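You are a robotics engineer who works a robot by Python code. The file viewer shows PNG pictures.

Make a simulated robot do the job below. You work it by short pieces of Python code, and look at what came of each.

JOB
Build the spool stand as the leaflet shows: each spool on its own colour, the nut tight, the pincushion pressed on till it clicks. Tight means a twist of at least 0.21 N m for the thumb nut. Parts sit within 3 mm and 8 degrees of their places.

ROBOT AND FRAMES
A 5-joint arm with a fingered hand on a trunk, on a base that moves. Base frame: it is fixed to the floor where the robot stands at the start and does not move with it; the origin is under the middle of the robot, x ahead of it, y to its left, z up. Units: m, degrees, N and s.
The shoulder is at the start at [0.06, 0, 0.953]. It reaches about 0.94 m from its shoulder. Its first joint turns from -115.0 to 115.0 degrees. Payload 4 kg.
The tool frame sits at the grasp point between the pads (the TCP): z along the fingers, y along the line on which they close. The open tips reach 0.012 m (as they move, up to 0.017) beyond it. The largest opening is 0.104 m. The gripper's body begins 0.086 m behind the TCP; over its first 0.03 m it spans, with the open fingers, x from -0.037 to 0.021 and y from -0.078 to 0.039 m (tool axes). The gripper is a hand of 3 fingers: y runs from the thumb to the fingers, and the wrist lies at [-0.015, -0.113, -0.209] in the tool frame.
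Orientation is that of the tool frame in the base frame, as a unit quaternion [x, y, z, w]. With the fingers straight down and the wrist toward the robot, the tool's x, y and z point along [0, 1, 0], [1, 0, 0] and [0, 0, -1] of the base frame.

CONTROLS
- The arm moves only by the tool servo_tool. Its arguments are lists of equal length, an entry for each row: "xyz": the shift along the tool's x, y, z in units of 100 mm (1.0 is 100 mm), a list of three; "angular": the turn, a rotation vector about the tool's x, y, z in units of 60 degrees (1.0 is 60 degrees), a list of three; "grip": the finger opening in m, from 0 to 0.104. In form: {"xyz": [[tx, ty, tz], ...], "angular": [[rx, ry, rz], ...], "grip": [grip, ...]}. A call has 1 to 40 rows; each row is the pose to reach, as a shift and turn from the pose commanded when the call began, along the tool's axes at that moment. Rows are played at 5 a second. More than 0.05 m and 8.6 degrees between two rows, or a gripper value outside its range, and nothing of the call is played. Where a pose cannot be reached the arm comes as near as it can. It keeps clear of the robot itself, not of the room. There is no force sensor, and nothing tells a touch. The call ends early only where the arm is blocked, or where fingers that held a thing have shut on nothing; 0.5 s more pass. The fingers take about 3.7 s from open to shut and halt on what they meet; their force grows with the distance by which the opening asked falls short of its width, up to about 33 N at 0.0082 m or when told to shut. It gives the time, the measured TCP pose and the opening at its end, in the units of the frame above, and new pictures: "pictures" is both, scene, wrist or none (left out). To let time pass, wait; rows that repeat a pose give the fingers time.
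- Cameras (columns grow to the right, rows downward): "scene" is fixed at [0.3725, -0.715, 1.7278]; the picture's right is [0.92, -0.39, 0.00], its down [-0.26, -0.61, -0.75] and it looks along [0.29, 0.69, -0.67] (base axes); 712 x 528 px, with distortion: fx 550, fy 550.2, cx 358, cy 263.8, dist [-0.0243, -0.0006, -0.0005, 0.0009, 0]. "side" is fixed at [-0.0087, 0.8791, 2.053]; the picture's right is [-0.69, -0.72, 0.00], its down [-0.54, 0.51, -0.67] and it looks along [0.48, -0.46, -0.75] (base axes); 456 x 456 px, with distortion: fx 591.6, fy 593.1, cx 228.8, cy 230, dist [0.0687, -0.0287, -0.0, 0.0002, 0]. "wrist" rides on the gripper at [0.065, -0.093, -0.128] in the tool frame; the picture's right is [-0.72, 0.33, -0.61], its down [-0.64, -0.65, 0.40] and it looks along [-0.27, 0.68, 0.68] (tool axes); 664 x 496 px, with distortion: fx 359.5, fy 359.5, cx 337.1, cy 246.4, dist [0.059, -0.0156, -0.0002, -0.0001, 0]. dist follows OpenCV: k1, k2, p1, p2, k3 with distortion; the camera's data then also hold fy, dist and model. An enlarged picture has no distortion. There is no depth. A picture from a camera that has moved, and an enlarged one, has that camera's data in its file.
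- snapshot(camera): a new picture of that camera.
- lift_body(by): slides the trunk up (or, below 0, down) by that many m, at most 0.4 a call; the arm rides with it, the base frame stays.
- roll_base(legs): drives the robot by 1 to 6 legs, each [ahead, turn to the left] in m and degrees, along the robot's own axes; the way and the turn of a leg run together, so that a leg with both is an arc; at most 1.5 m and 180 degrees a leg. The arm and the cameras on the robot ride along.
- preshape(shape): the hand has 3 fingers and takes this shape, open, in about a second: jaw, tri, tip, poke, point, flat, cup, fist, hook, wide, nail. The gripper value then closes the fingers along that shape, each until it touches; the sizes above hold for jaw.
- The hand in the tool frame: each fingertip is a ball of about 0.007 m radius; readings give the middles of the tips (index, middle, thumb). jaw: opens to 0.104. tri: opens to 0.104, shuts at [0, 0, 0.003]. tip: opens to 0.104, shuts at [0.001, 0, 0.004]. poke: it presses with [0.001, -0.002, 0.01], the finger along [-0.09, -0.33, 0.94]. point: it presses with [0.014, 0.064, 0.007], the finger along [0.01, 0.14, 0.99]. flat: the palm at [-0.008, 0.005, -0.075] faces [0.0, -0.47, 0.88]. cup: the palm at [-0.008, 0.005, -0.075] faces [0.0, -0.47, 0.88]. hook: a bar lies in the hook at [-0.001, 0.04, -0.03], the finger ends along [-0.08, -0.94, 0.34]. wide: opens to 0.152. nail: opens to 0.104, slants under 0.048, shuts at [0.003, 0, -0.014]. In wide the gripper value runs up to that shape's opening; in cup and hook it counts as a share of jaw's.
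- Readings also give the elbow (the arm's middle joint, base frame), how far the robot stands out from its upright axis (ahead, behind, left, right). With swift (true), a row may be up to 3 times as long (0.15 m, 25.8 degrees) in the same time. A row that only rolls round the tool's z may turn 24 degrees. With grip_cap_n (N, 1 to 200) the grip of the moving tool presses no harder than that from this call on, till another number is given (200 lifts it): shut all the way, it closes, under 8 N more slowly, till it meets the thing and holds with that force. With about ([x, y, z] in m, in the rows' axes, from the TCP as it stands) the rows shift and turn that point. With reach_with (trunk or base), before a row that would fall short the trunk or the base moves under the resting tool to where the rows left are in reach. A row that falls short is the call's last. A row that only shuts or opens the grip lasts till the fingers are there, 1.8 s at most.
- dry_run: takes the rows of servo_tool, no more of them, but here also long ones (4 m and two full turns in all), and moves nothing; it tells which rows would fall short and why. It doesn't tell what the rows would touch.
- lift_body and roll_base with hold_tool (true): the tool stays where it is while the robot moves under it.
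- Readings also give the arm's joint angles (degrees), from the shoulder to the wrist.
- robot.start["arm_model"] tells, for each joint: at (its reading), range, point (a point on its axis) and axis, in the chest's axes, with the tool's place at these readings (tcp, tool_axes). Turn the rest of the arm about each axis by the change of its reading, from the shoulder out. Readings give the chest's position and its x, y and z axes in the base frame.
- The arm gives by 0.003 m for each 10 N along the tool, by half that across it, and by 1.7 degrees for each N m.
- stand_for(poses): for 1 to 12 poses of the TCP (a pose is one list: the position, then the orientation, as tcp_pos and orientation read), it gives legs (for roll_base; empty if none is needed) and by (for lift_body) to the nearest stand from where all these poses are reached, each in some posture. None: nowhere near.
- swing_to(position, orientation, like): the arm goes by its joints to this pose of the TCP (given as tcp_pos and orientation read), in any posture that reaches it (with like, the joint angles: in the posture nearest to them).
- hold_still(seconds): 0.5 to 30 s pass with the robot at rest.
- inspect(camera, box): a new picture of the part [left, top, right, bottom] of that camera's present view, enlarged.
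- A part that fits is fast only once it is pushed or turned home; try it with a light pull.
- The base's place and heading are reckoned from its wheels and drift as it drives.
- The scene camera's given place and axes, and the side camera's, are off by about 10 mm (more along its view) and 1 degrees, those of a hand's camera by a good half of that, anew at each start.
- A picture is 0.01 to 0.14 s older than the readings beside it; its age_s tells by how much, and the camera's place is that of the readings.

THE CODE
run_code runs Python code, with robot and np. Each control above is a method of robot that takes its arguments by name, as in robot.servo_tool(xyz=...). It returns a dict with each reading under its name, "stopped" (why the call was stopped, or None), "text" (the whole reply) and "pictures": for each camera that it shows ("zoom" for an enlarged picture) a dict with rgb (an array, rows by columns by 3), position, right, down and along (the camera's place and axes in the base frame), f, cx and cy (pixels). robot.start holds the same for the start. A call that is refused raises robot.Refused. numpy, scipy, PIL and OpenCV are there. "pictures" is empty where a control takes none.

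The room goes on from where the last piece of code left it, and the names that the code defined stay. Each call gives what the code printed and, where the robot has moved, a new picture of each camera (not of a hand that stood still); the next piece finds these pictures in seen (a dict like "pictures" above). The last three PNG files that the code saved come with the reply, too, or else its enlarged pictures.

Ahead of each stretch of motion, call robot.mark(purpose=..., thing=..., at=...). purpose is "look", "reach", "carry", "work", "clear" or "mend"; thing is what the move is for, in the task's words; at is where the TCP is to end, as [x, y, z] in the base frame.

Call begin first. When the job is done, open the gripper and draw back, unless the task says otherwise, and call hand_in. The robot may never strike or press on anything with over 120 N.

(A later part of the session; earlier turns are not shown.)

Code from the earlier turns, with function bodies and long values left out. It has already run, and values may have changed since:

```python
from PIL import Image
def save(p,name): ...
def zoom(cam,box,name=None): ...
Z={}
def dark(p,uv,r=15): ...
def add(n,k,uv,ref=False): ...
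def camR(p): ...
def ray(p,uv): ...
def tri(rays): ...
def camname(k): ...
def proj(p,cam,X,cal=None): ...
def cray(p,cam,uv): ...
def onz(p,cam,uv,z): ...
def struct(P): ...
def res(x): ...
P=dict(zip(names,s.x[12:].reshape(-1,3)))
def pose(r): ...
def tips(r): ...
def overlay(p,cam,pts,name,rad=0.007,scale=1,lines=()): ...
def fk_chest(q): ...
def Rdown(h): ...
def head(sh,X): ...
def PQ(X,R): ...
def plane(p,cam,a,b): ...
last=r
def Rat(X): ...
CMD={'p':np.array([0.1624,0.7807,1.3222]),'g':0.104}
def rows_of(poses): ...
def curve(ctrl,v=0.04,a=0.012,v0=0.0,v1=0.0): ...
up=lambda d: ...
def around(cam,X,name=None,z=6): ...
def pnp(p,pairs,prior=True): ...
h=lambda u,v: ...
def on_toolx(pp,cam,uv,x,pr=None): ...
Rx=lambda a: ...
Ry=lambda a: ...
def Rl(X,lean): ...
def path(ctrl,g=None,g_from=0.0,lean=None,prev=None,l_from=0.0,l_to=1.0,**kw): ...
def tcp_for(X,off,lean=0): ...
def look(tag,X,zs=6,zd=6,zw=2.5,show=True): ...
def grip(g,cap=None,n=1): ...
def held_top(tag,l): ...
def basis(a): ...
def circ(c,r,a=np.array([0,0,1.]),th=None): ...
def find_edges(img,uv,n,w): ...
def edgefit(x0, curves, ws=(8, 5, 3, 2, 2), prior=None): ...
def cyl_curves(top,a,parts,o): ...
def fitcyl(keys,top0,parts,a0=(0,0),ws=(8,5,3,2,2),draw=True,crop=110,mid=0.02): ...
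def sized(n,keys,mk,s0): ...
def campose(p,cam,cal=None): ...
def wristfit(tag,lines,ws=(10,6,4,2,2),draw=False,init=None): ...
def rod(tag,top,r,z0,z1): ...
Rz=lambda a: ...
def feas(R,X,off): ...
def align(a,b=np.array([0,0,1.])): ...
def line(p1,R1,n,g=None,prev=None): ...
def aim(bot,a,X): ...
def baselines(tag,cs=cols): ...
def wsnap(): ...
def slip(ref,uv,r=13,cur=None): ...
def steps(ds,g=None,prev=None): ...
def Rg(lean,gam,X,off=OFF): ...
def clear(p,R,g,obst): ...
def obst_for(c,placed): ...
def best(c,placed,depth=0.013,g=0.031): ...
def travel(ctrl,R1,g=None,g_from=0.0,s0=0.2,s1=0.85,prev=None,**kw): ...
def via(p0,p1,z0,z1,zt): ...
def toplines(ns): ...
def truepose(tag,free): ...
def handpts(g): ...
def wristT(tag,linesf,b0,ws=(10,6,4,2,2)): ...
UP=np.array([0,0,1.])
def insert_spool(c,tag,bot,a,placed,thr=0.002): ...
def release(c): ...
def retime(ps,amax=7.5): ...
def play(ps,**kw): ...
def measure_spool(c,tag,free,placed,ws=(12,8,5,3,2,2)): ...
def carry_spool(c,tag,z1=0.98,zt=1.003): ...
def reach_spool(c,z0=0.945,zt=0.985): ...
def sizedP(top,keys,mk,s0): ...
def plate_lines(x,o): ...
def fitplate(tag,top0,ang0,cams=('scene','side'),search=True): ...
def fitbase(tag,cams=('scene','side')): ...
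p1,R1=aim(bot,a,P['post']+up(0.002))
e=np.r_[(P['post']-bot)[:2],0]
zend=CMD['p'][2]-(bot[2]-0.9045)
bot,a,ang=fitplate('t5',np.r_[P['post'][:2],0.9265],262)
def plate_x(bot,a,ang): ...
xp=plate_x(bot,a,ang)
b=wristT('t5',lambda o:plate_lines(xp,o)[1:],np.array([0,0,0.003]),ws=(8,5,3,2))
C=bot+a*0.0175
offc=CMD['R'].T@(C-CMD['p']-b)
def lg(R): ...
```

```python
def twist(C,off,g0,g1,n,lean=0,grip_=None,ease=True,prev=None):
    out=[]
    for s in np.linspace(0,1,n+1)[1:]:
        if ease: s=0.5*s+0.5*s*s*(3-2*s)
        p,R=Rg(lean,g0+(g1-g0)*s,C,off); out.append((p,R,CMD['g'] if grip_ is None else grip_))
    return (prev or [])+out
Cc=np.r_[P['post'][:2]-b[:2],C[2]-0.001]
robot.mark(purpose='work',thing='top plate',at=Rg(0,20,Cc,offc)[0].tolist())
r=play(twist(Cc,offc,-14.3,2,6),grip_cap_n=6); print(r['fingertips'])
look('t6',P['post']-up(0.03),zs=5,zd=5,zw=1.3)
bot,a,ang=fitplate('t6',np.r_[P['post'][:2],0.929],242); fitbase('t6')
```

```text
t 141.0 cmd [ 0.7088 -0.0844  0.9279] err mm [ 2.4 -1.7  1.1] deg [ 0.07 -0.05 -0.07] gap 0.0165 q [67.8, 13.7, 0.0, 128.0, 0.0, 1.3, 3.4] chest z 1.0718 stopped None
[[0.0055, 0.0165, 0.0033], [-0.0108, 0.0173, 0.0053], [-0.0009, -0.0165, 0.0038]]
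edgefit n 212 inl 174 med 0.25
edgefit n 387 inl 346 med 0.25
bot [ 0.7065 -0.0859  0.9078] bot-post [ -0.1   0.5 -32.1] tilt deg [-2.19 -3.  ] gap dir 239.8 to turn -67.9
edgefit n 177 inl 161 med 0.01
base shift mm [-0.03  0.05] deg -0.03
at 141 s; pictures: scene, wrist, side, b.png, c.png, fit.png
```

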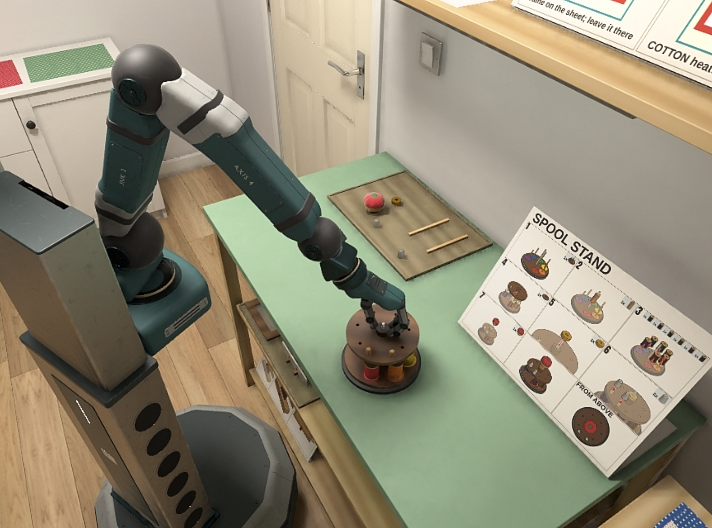

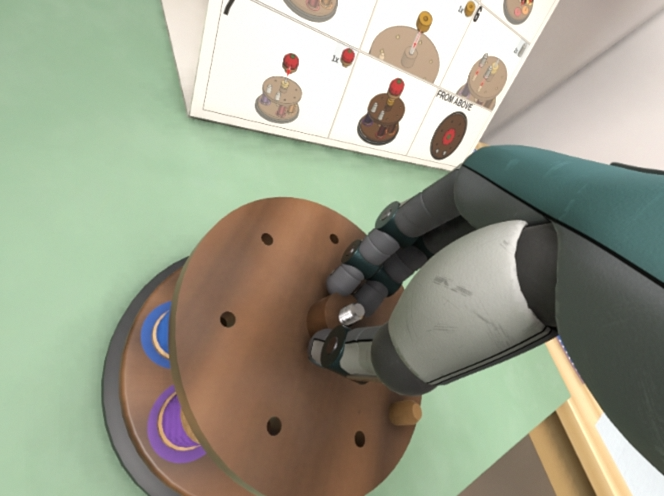

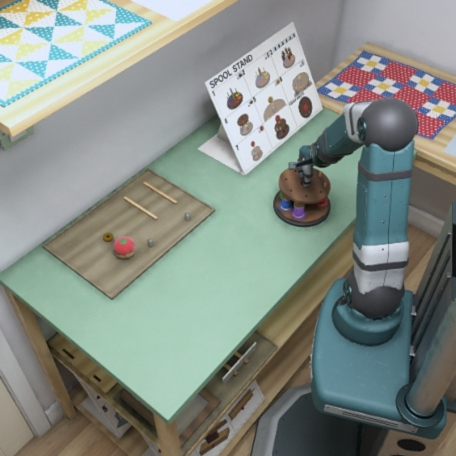

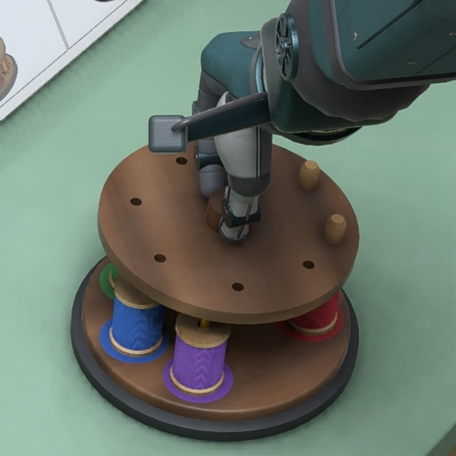

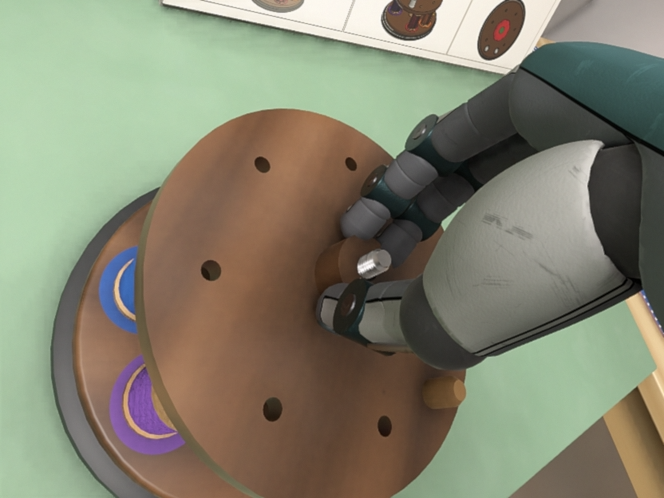

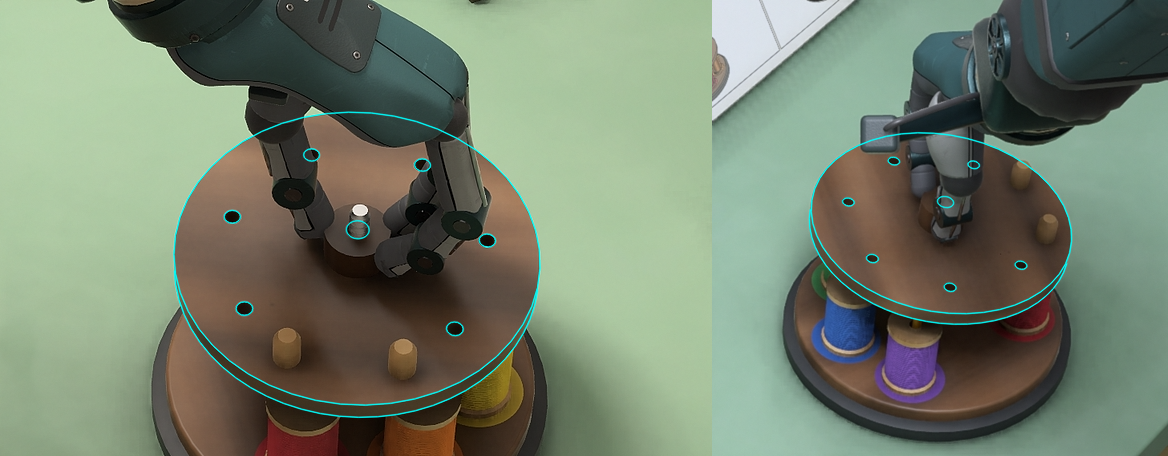

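```python
r=play(twist(Cc,offc,2,19.5,6)); print(r['fingertips'])
look('t7',P['post']-up(0.03),zs=5,zd=5,zw=1.3)
bot,a,ang=fitplate('t7',np.r_[P['post'][:2],0.928],217); fitbase('t7')
xp=plate_x(bot,a,ang); b=wristT('t7',lambda o:plate_lines(xp,o)[1:],np.array([-0.001,0.001,0.001]),ws=(8,5,3,2))
print((CMD['p']+b+np.array(last['fingertips'])@CMD['R'].T-(bot+a*0.008))@a, CMD['R'].T@(bot+a*0.0175-CMD['p']-b))
```

```text
t 142.4 cmd [ 0.7089 -0.0855  0.9287] err mm [ 0.2 -1.   1.6] deg [-0.1   0.1  -0.24] gap 0.0169 q [69.6, 12.9, 0.0, 133.2, 0.0, -7.4, 30.5] chest z 1.0718 stopped None
[[0.0055, 0.0165, 0.0033], [-0.0108, 0.0173, 0.0053], [-0.0001, -0.0165, 0.0036]]
edgefit n 205 inl 169 med 0.23
edgefit n 385 inl 330 med 0.25
bot [ 0.7068 -0.0859  0.9071] bot-post [  0.2   0.5 -32.8] tilt deg [-3.12 -1.46] gap dir 217.6 to turn -45.7
edgefit n 176 inl 160 med 0.01
base shift mm [-0.03  0.06] deg -0.03
edgefit n 147 inl 97 med 0.42
true-cmd [-1.3  1.4  1.1]
[0.0128 0.0064 0.0111] [-0.0042  0.001   0.004 ]
at 142 s; pictures: scene, wrist, side, b.png, c.png, fit.png
```

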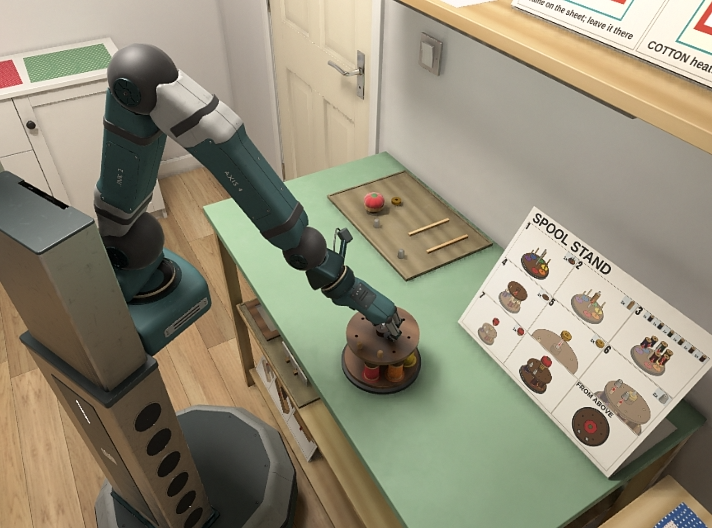

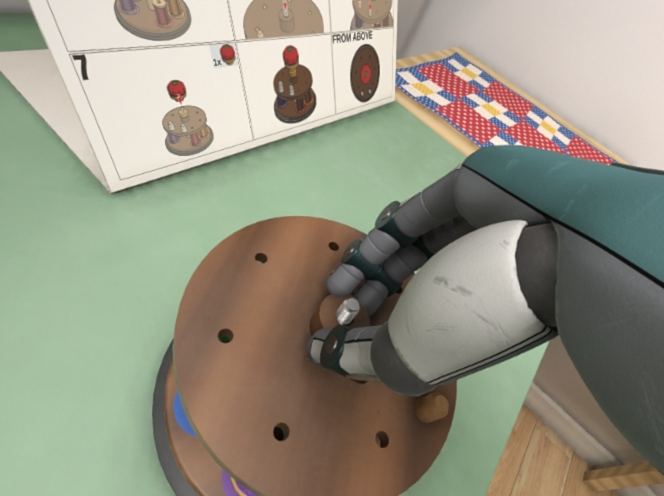

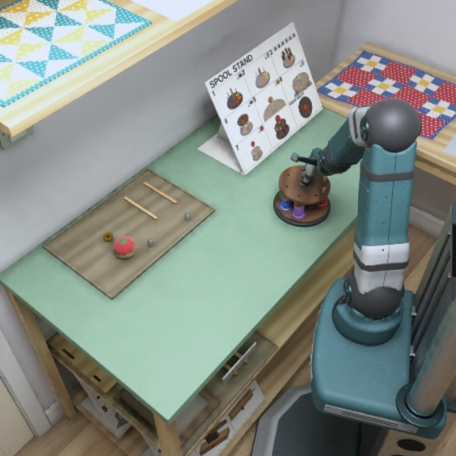

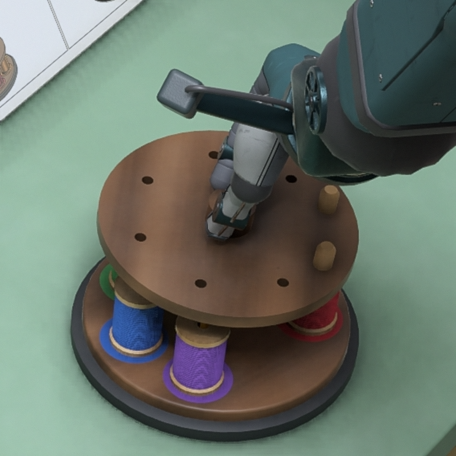

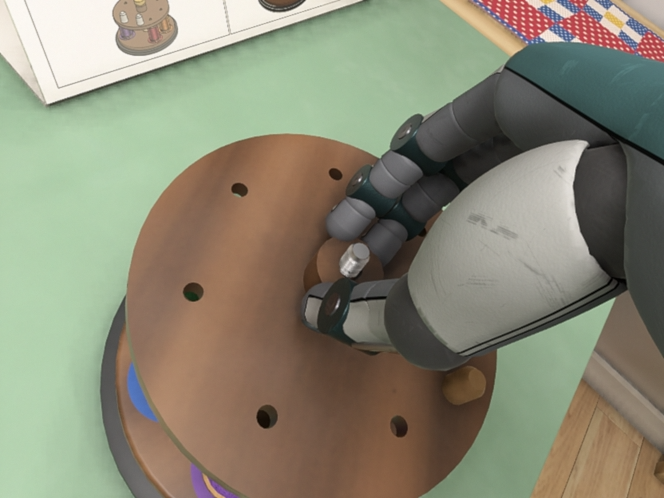

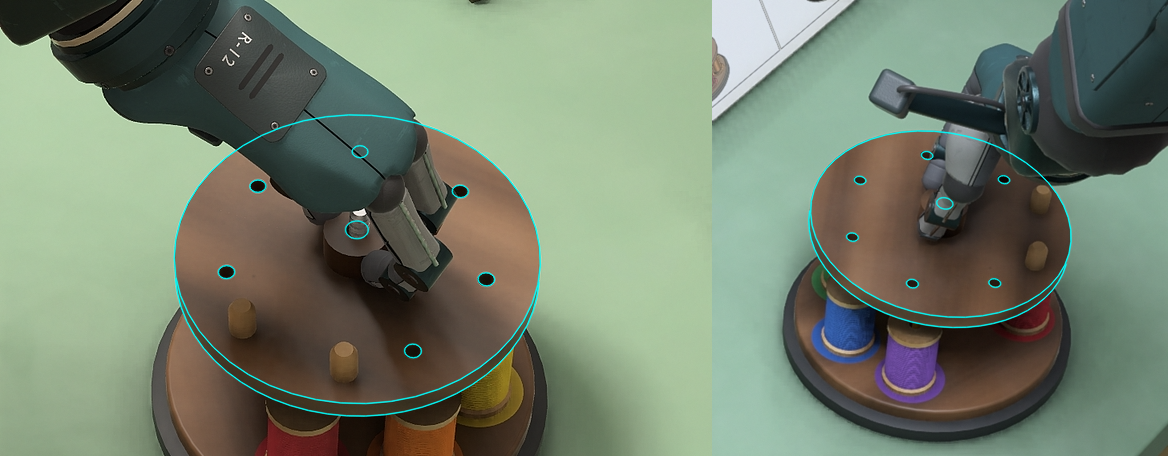

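```python
play(steps([up(-0.0025),up(-0.0045)]))
grip(0.029)
offc=np.array([-0.003,0.0005,0.0035])
C1=CMD['p']+CMD['R']@offc; C2=np.r_[P['post'][:2]-b[:2],0.9077+0.0095-b[2]]
ps=[]
for s in np.linspace(0,1,10)[1:]:
    s=0.5*s+0.5*s*s*(3-2*s); p,R=Rg(0,19.5+(-16-19.5)*s,C1+(C2-C1)*s,offc); ps.append((p,R,0.029))
play(ps)
look('t8',P['post']-up(0.035),zs=5,zd=5,zw=1.3)
bot,a,ang=fitplate('t8',np.r_[P['post'][:2],0.922],217)
xp=plate_x(bot,a,ang); b=wristT('t8',lambda o:plate_lines(xp,o)[1:],np.array([-0.001,0.001,0.001]),ws=(8,5,3,2))
print((CMD['p']+b+np.array(last['fingertips'])@CMD['R'].T-(bot+a*0.008))@a, CMD['R'].T@(bot+a*0.0175-CMD['p']-b))
```

```text
t 143.1 cmd [ 0.7089 -0.0855  0.9242] err mm [ 1.6 -1.3  0.5] deg [ 0.16  0.04 -0.3 ] gap 0.0177 q [69.5, 13.7, 0.0, 133.2, 0.0, -8.1, 30.4] chest z 1.0718 stopped None
t 144.2 cmd [ 0.7089 -0.0855  0.9242] err mm [2.8 0.  1.4] deg [ 0.16  0.04 -0.3 ] gap 0.0267 q [69.5, 13.7, 0.0, 133.2, 0.0, -8.1, 30.5] chest z 1.0718 stopped None
[[0.0064, 0.0213, 0.0034], [-0.0118, 0.0213, 0.0038], [-0.0001, -0.0227, 0.0034]]
t 146.7 cmd [ 0.7082 -0.0839  0.9186] err mm [ 2.5 -0.7  0.2] deg [ 0.02  0.12 -0.15] gap 0.0271 q [65.5, 14.7, 0.0, 129.8, 0.0, -4.3, -25.4] chest z 1.0719 stopped None
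edgefit n 215 inl 165 med 0.25
edgefit n 374 inl 317 med 0.25
bot [ 0.7065 -0.0859  0.8993] bot-post [ -0.1   0.5 -40.6] tilt deg [ 0.01 -0.04] gap dir 216.8 to turn -44.9
edgefit n 128 inl 126 med 0.24
true-cmd [-1.1  0.6  0.8]
[0.0064 0.0117 0.0089] [-0.0018 -0.      0.0033]
at 147 s; pictures: scene, wrist, side, b.png, c.png, fit.png
```

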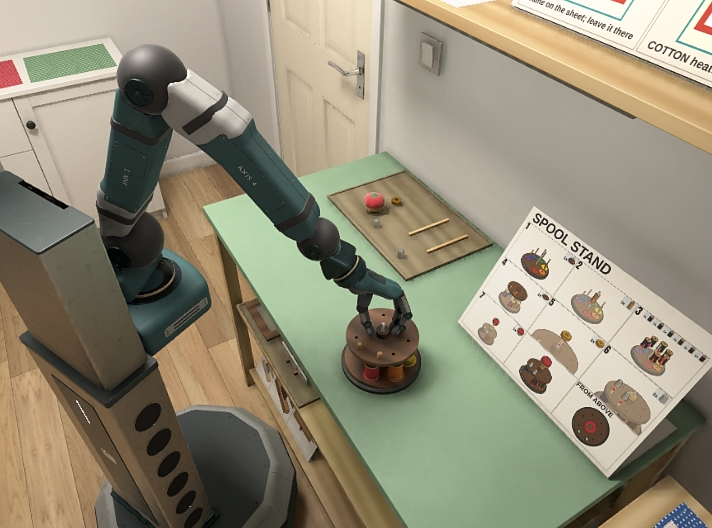

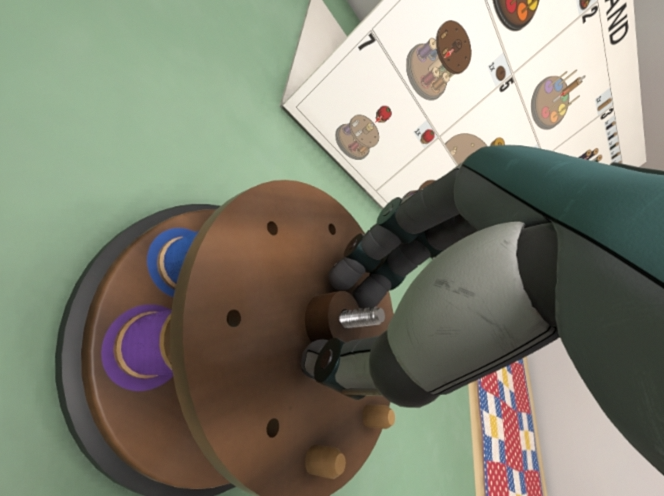

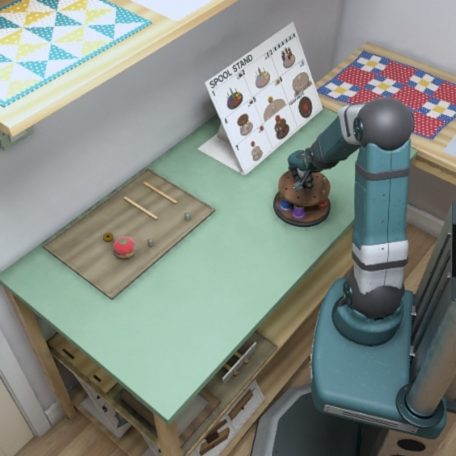

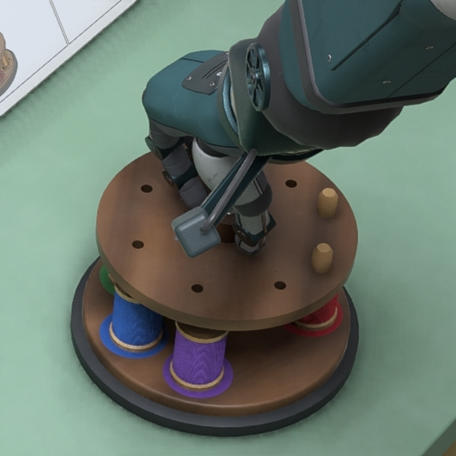

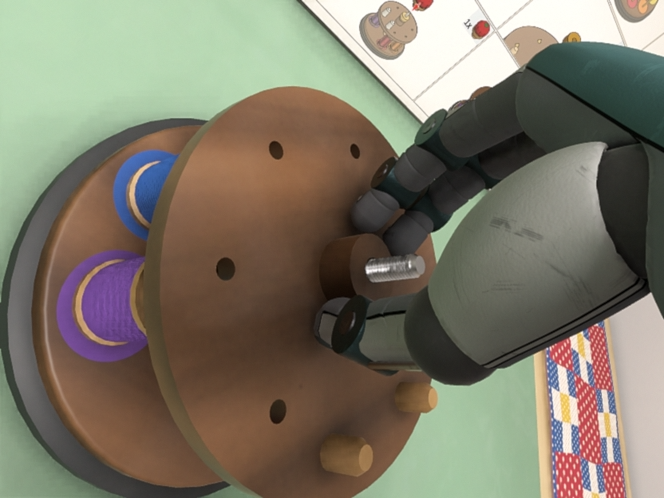

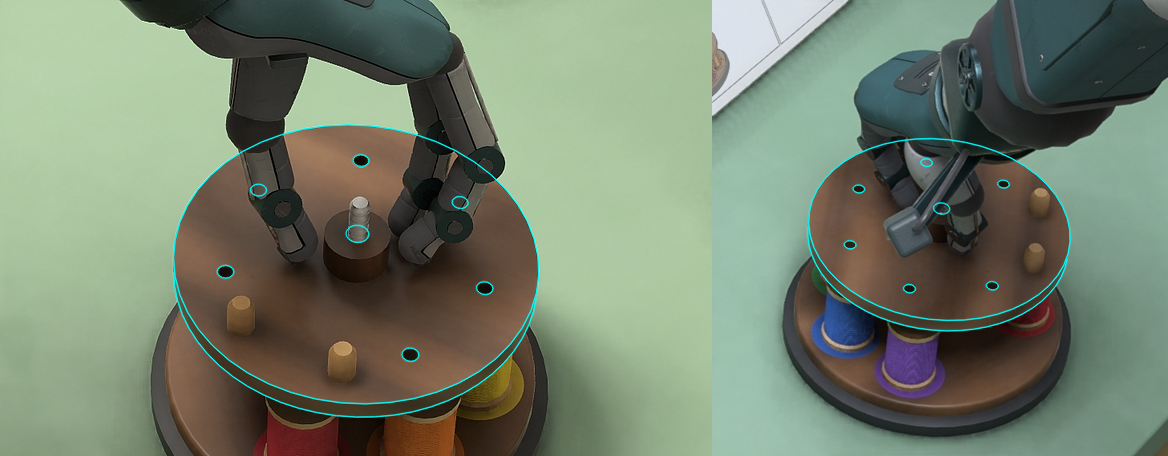

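```python
grip(0.0,8,n=2)
C3=C2+up(0.007)
ps=steps([up(0.003),up(0.006)])
ps=twist(C3,offc,-16,15.5,10,prev=ps)
r=play(ps,grip_cap_n=6); print(r['fingertips'])
look('t9',P['post']-up(0.03),zs=5,zd=5,zw=1.3)
bot,a,ang=fitplate('t9',np.r_[P['post'][:2],0.926],173); fitbase('t9')
```

```text
t 147.8 cmd [ 0.7082 -0.0839  0.9186] err mm [ 2.5 -0.4  0.3] deg [-0.11  0.14  0.03] gap 0.0154 q [65.5, 14.6, 0.0, 129.8, 0.0, -4.4, -25.2] chest z 1.0718 stopped None
[[0.0061, 0.0146, 0.0043], [-0.0112, 0.0153, 0.0052], [-0.0003, -0.0167, 0.0025]]
t 150.7 cmd [ 0.7092 -0.0863  0.9272] err mm [ 2.9 -0.1  1.1] deg [ 0.19  0.06 -0.13] gap 0.015 q [69.3, 13.5, 0.0, 131.2, 0.0, -4.2, 24.9] chest z 1.0719 stopped None
[[0.0058, 0.0136, 0.0043], [-0.0131, 0.016, 0.0035], [0.0013, -0.0179, 0.0029]]
edgefit n 196 inl 171 med 0.25
edgefit n 369 inl 334 med 0.24
bot [ 0.7068 -0.0859  0.9055] bot-post [  0.2   0.5 -34.4] tilt deg [-2.9  -2.16] gap dir 175.2 to turn -3.2
edgefit n 178 inl 160 med 0.01
base shift mm [-0.04  0.08] deg -0.02
at 151 s; pictures: scene, wrist, side, b.png, c.png, fit.png
```

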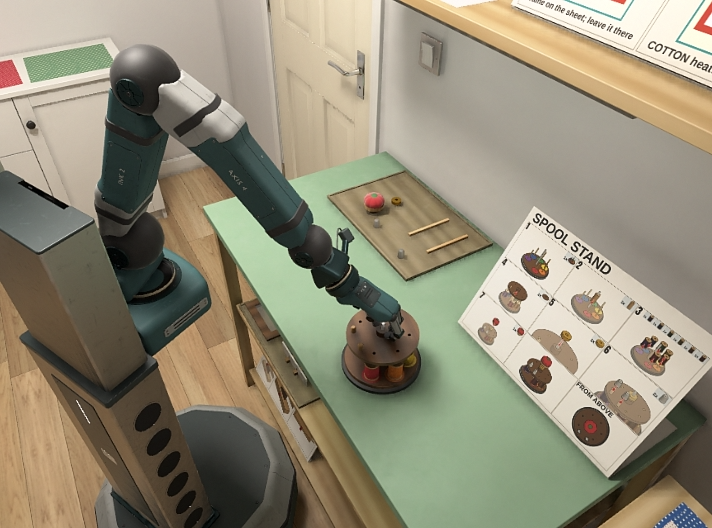

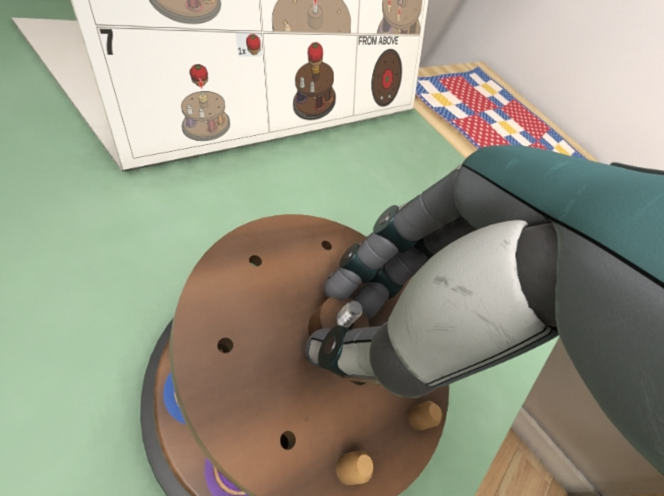

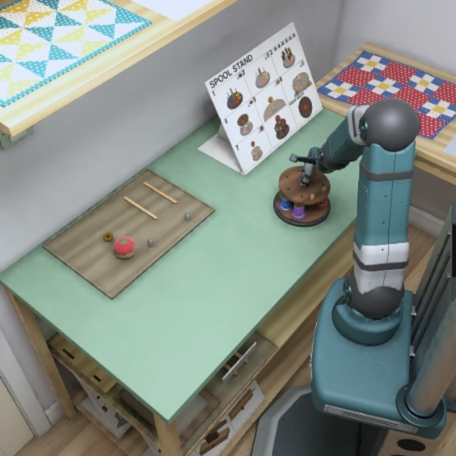

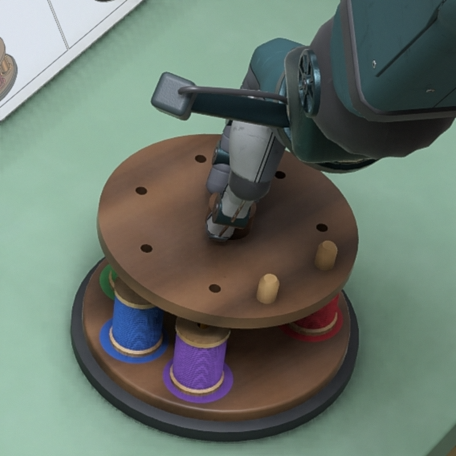

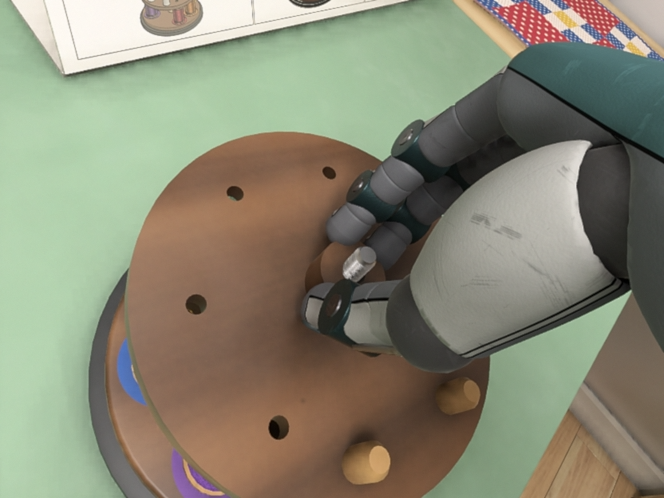

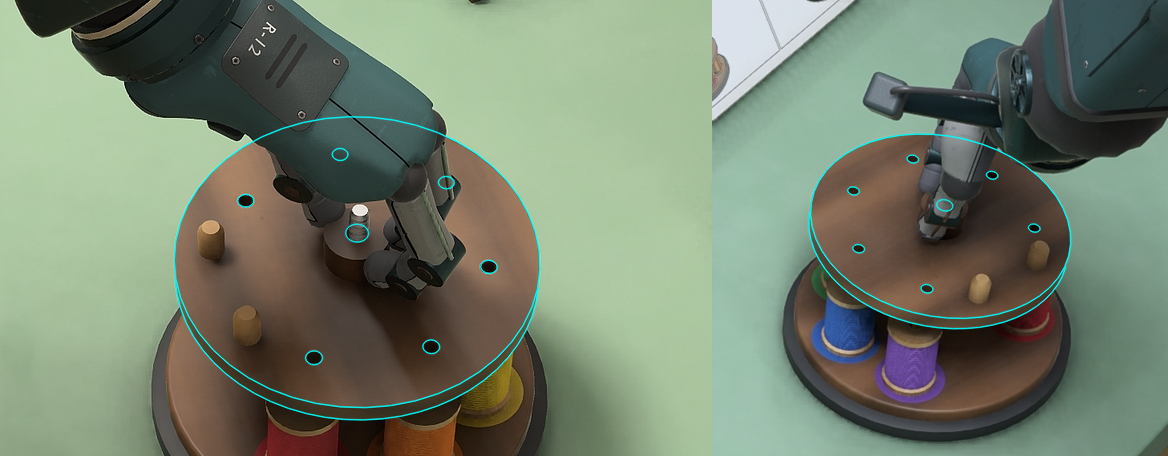

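```python
ps=twist(C3,offc,15.5,18.2,2)
ps=steps([up(-0.002),up(-0.005),up(-0.008)],prev=ps)
r=play(ps); print(r['fingertips'])
look('t10',P['post']-up(0.03),zs=5,zd=5,zw=1.3)
bot,a,ang=fitplate('t10',np.r_[P['post'][:2],0.920],172)
```

```text
t 152.0 cmd [ 0.7091 -0.0864  0.9193] err mm [ 2.4 -1.1  1.4] deg [ 0.26 -0.1   0.07] gap 0.0173 q [69.5, 14.6, 0.0, 132.2, 0.0, -7.1, 28.8] chest z 1.0718 stopped None
[[0.0058, 0.0136, 0.0043], [-0.0109, 0.016, 0.0044], [0.0013, -0.0179, 0.0029]]
edgefit n 200 inl 125 med 0.47
edgefit n 376 inl 245 med 0.49
bot [ 0.7067 -0.0862  0.8985] bot-post [  0.1   0.2 -41.4] tilt deg [-2.7  -2.95] gap dir 172.5 to turn -0.6
at 152 s; pictures: scene, wrist, side, b.png, c.png, fit.png
```

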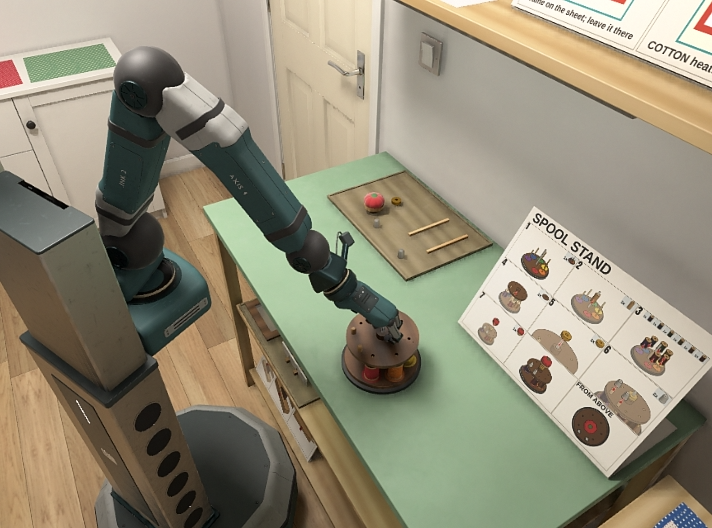

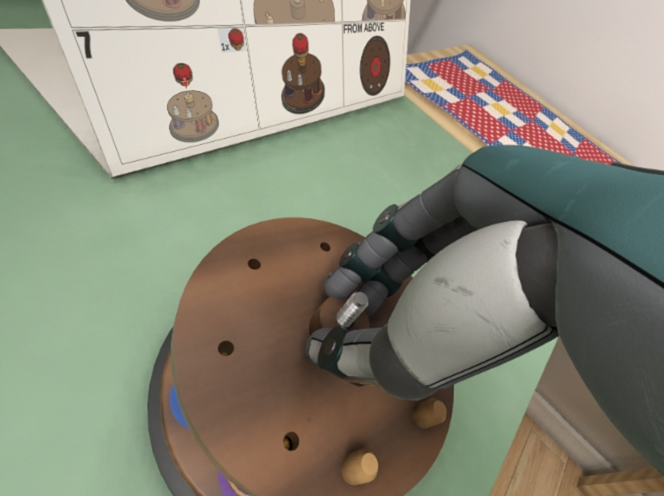

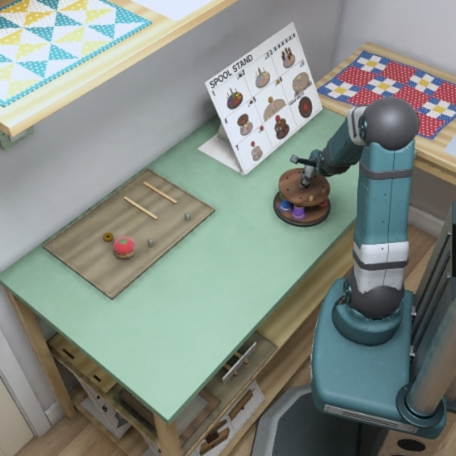

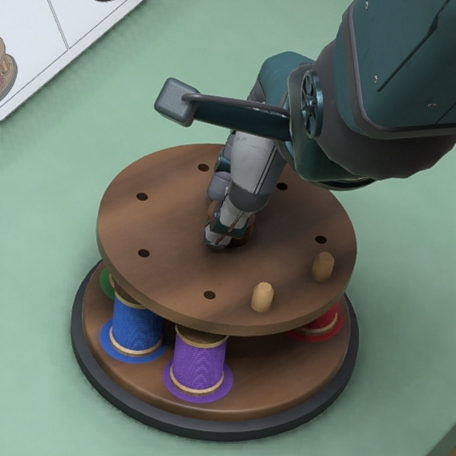

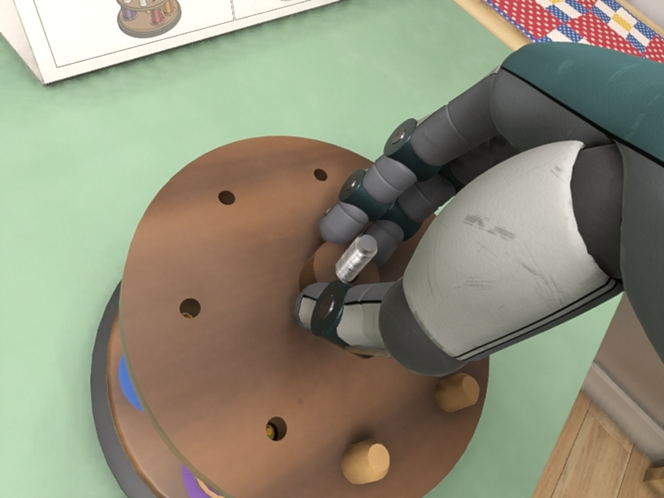

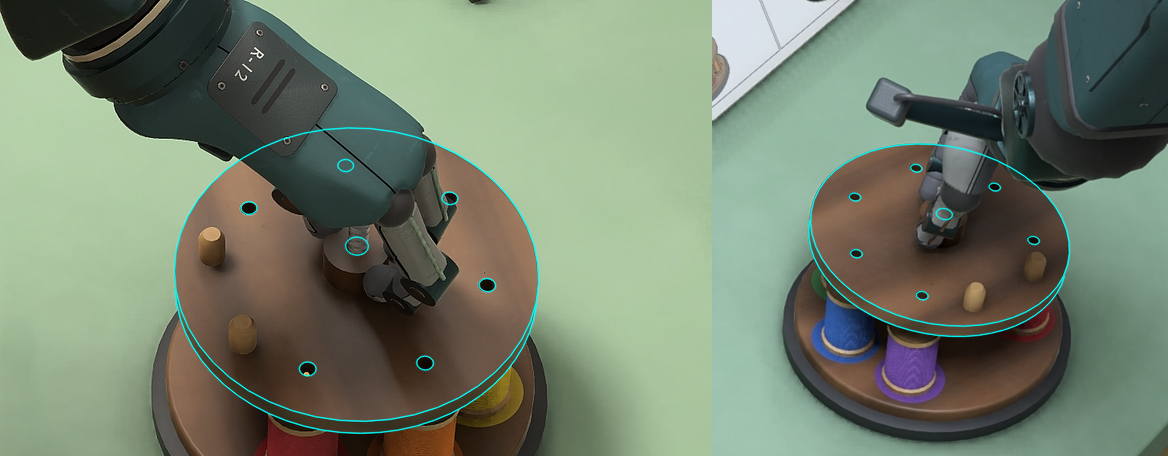

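```python
play(steps([up(-0.003),up(-0.006),up(-0.0075)]))
robot.mark(purpose='clear',thing='top plate',at=np.r_[CMD['p'][:2],0.96].tolist())
grip(0.030)
look('t11',P['post']-up(0.04),zs=5,zd=5,zw=1.3)
bot,a,ang=fitplate('t11',np.r_[P['post'][:2],0.911],172)
def nutfit(keys,top0,s0):
    return sizedP(top0,keys,lambda s:[('full',s[0],0),('full',s[1],0),('front',s[0],s[2])],s0)
NUT=nutfit(['scene_t1','side_o1','wrist_o1'],P['nut'],[0.0138,0.0042,0.010])
```

```text
t 153.1 cmd [ 0.7091 -0.0864  0.9118] err mm [ 1.5 -1.7 -0. ] deg [ 0.35  0.03 -0.03] gap 0.0169 q [69.5, 15.8, 0.0, 132.4, 0.0, -8.6, 28.8] chest z 1.0718 stopped None
t 154.2 cmd [ 0.7091 -0.0864  0.9118] err mm [ 1.3 -0.3 -0.1] deg [ 0.37 -0.07  0.08] gap 0.0279 q [69.6, 15.7, 0.0, 132.6, 0.0, -8.6, 28.8] chest z 1.0718 stopped None
[[0.0062, 0.0214, 0.0032], [-0.011, 0.0219, 0.0041], [0.0003, -0.0227, 0.0027]]
edgefit n 209 inl 169 med 0.25
edgefit n 382 inl 318 med 0.25
bot [ 0.7063 -0.086   0.8884] bot-post [ -0.3   0.4 -51.5] tilt deg [-0.06 -0.04] gap dir 171.6 to turn 0.4
edgefit n 385 inl 350 med 0.24
[0.9779 0.3938 0.8424 0.0137 0.0042 0.0091]
at 154 s; pictures: scene, wrist, side, b.png, c.png, fit.png
```

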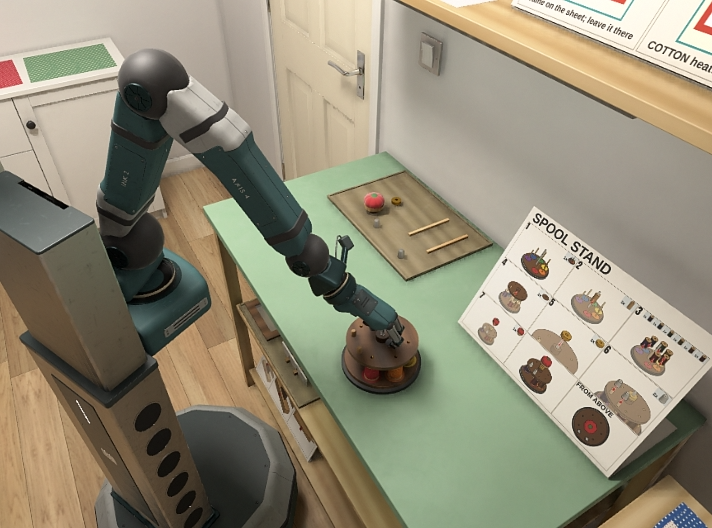

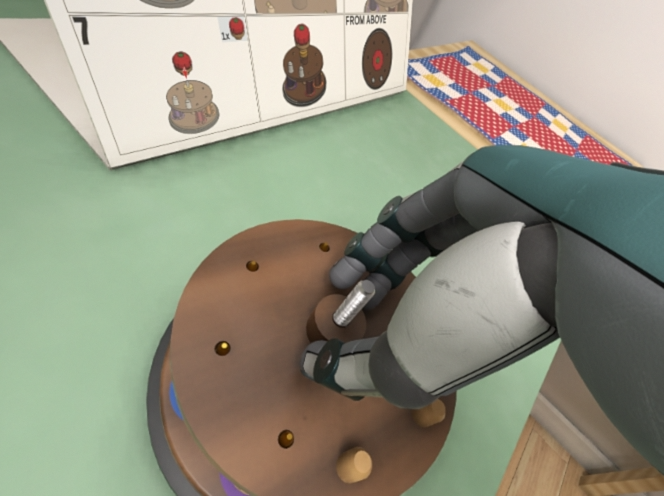

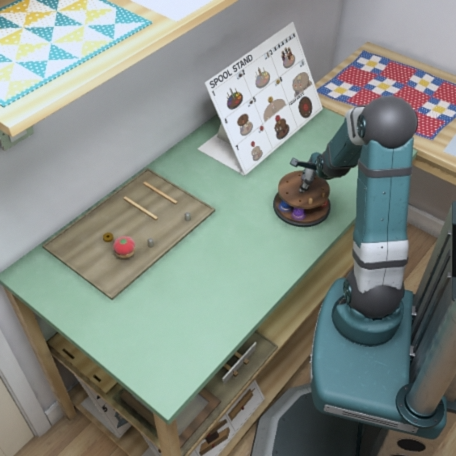

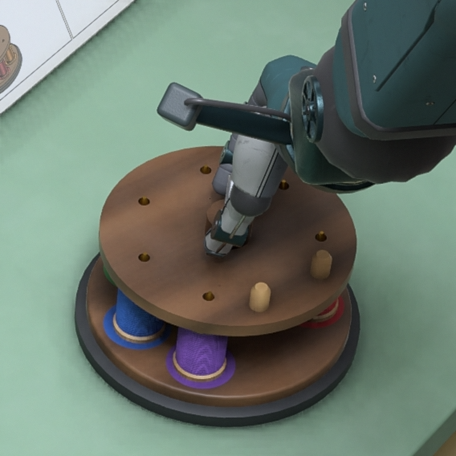

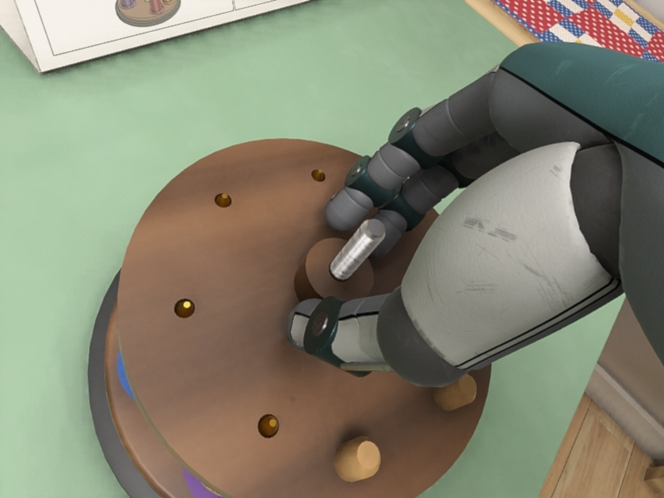

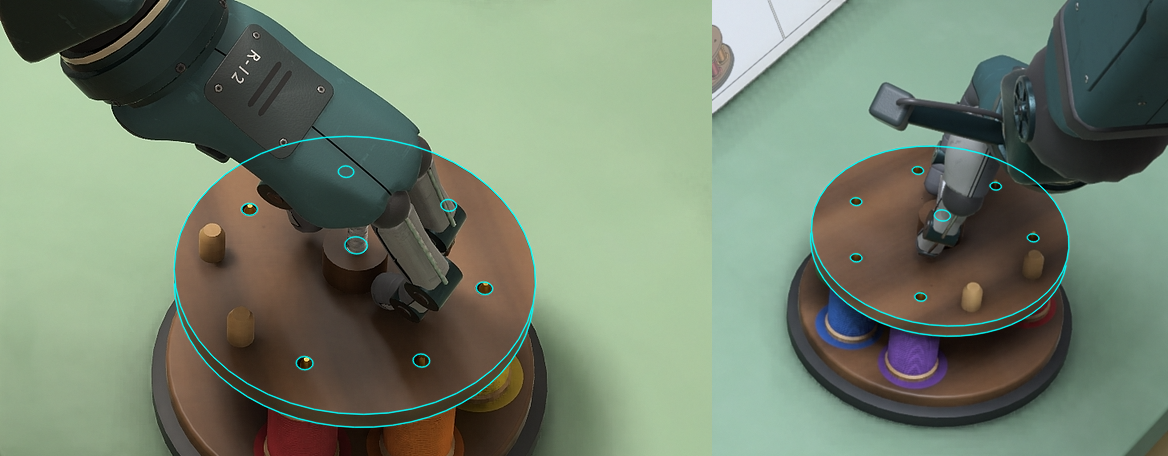

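```python
P['nut']=np.array([0.9779,0.3938,0.8424])
TB=np.array([0.002,-0.0012,0.0]); BIAS=np.array([-0.001,0.0008,0.0008])
t,Rt=Rg(0,-12,P['nut']-up(0.0045)+up(0.002)-TB,np.array([-0.002,-0.0003,0.003]))
robot.mark(purpose='reach',thing='thumb nut',at=(t-up(0.002)).tolist())
ps=travel(via(CMD['p'],t,0.955,0.89,0.985),Rt,g=0.037,g_from=0.3,s0=0.25,s1=0.8,a=0.008)
c1=min(clear(p+BIAS,R,g,[(P['post'],.004,.94)]) for p,R,g in ps[2:]); c2=min(clear(p+TB,R,g,[(P['nut'],.014,.8424),(P['nut'],.2,.8284),(P['cush'],.03,.879)]) for p,R,g in ps); print(c1,c2); assert c1>0.006 and c2>0.001
play(ps); look('n1',P['nut'],zw=2.2)
b=wristT('n1',lambda o:cyl_curves(P['nut'],UP,NUT,o),TB,ws=(12,8,5,3,2))
print(CMD['p']+b+np.array(last['fingertips'])@CMD['R'].T-P['nut'],CMD['R'].T@(P['nut']-up(0.0045)-CMD['p']-b))
Z['scene_plated']=around('scene',P['post']-up(0.04))
```

```text
0.012894553833357678 -0.0037379522532753296
Traceback (most recent call last):
  File "code62", line 7, in <module>
    c1=min(clear(p+BIAS,R,g,[(P['post'],.004,.94)]) for p,R,g in ps[2:]); c2=min(clear(p+TB,R,g,[(P['nut'],.014,.8424),(P['nut'],.2,.8284),(P['cush'],.03,.879)]) for p,R,g in ps); print(c1,c2); assert c1>0.006 and c2>0.001
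                                                                                                                                                                                                         ^^^^^^^^^^^^^^^^^^^^^
AssertionError
at 154 s; pictures: none, as the robot has not moved
```

```python
x=edgefit(np.r_[P['cush'][:2],0.8485,0.027,0.008],lambda x:[(Z[k],proj(Z[k],camname(k),L)) for k in ('scene_parts','side_parts','scene_cush') for L in cyl_curves(x[:3],UP,[('front',x[3],0),('front',x[3],x[4])],campose(Z[k],camname(k))[0])],ws=(8,6,4,2,2),prior=np.array([.003]*5)); print(x); CD=x
y=edgefit(np.r_[P['cush'],0.009],lambda x:[(Z[k],proj(Z[k],camname(k),circ(x[:3],x[3]))) for k in ('scene_parts','side_parts')],ws=(4,2,2)); print(y)
ims=[]
for k in ('scene_parts','side_parts'):
    c=camname(k); L=cyl_curves(x[:3],UP,[('front',x[3],0),('front',x[3],x[4])],campose(Z[k],c)[0])+[circ(y[:3],y[3]),circ(np.r_[x[:2],0.863],0.029)]
    im=overlay(Z[k],c,[],None,scale=3,lines=L); uv=(proj(Z[k],c,x[:3]+up(0.005))*3).astype(int); ims.append(np.array(Image.fromarray(im).crop((uv[0]-270,uv[1]-270,uv[0]+270,uv[1]+270))))
Image.fromarray(np.hstack(ims)).save('a.png')
CUSH=[(x[:3],.030,.867),(x[:3],.026,.873),(x[:3],.02,.879)]
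for lean in (0,-4,-8):
  for gam in (-20,-12,0,6,12):
    t,Rt=Rg(lean,gam,P['nut']-up(0.0045),np.array([-0.002,-0.0003,0.003]))
    print(lean,gam,[round(1000*min(clear(t+up(u),Rt,g,CUSH) for u in (0,.005,.01,.02)),1) for g in (0.033,0.037)],round(1000*clear(t,Rt,0.033,[(P['nut'],.014,.8424)]),1),round(1000*clear(t,Rt,0.033,[(P['nut'],.2,.8284)]),1))
```

```text
edgefit n 164 inl 141 med 0.25
[0.9073 0.3894 0.8516 0.0261 0.0091]
edgefit n 98 inl 95 med 0.25
[0.9072 0.3894 0.8784 0.0089]
0 -20 [np.float64(-0.8), np.float64(-1.4)] 4.1 -0.4
0 -12 [np.float64(-0.1), np.float64(-0.9)] 4.2 0.7
0 0 [np.float64(-0.8), np.float64(-2.0)] 4.3 1.5
0 6 [np.float64(-1.4), np.float64(-2.7)] 4.3 0.6
0 12 [np.float64(-2.1), np.float64(-3.5)] 4.2 -0.3
-4 -20 [np.float64(2.0), np.float64(1.5)] 3.9 -2.1
-4 -12 [np.float64(2.4), np.float64(1.5)] 4.0 -0.9
-4 0 [np.float64(1.7), np.float64(0.3)] 4.2 -0.2
-4 6 [np.float64(1.0), np.float64(-0.5)] 4.2 -1.1
-4 12 [np.float64(0.4), np.float64(-1.1)] 4.2 -2.0
-8 -20 [np.float64(4.9), np.float64(4.4)] 3.5 -3.7
-8 -12 [np.float64(5.1), np.float64(4.3)] 3.8 -2.6
-8 0 [np.float64(3.7), np.float64(2.4)] 4.0 -1.9
-8 6 [np.float64(3.0), np.float64(1.5)] 4.0 -2.8
-8 12 [np.float64(2.4), np.float64(1.0)] 4.0 -3.7
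at 154 s; pictures: a.png
```

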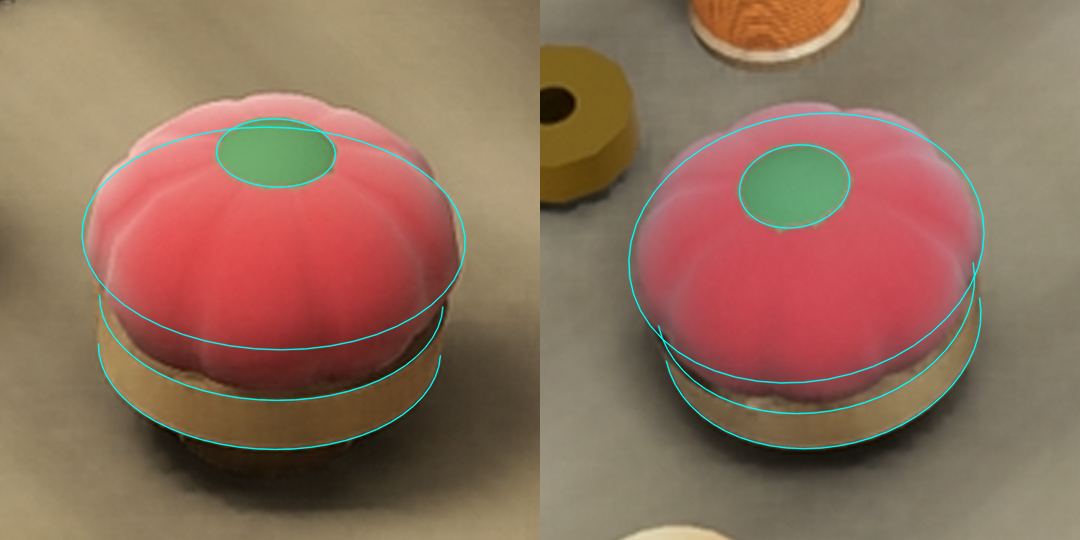

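```python
P['cush']=np.array([0.9073,0.3894,0.8784])
CUSH=[(P['cush'],.0285,.868),(P['cush'],.025,.874),(P['cush'],.02,.879)]
t,Rt=Rg(-4,-14,P['nut']-up(0.0045)+up(0.003)-TB,np.array([-0.002,-0.001,0.003]))
robot.mark(purpose='reach',thing='thumb nut',at=(t-up(0.003)).tolist())
ps=travel(via(CMD['p'],t,0.955,0.89,0.985),Rt,g=0.036,g_from=0.3,s0=0.25,s1=0.75,a=0.007)
c1=min(clear(p+BIAS,R,g,[(P['post'],.004,.94)]) for p,R,g in ps[2:]); c2=min(clear(p+TB,R,0.034,[(P['nut'],.014,.8424)]+CUSH) for p,R,g in ps); print(c1,c2); assert c1>0.006 and c2>0.002
play(ps); look('n1',P['nut'],zw=2.2)
b=wristT('n1',lambda o:cyl_curves(P['nut'],UP,NUT,o),TB,ws=(12,8,5,3,2))
print(CMD['p']+b+np.array(last['fingertips'])@CMD['R'].T-P['nut'],CMD['R'].T@(P['nut']-up(0.0045)-CMD['p']-b))
Z['scene_plated']=around('scene',P['post']-up(0.04))
```

```text
0.012836449369399584 0.00404545087137312
t 159.7 cmd [0.9752 0.3978 0.8433] err mm [ 1.1 -0.2 -1.6] deg [ 0.26  0.17 -0.08] gap 0.0333 q [14.6, 54.1, 0.0, 73.0, 0.0, 17.8, -24.5] chest z 1.0718 stopped None
edgefit n 111 inl 96 med 0.27
true-cmd [ 1.7 -1.  -1.1]
[[ 0.0161  0.0223 -0.0069]
 [ 0.0252  0.009  -0.0032]
 [-0.0207 -0.014  -0.0008]] [-0.0018 -0.0008  0.005 ]
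at 160 s; pictures: scene, wrist, side, a.png, b.png, c.png
```

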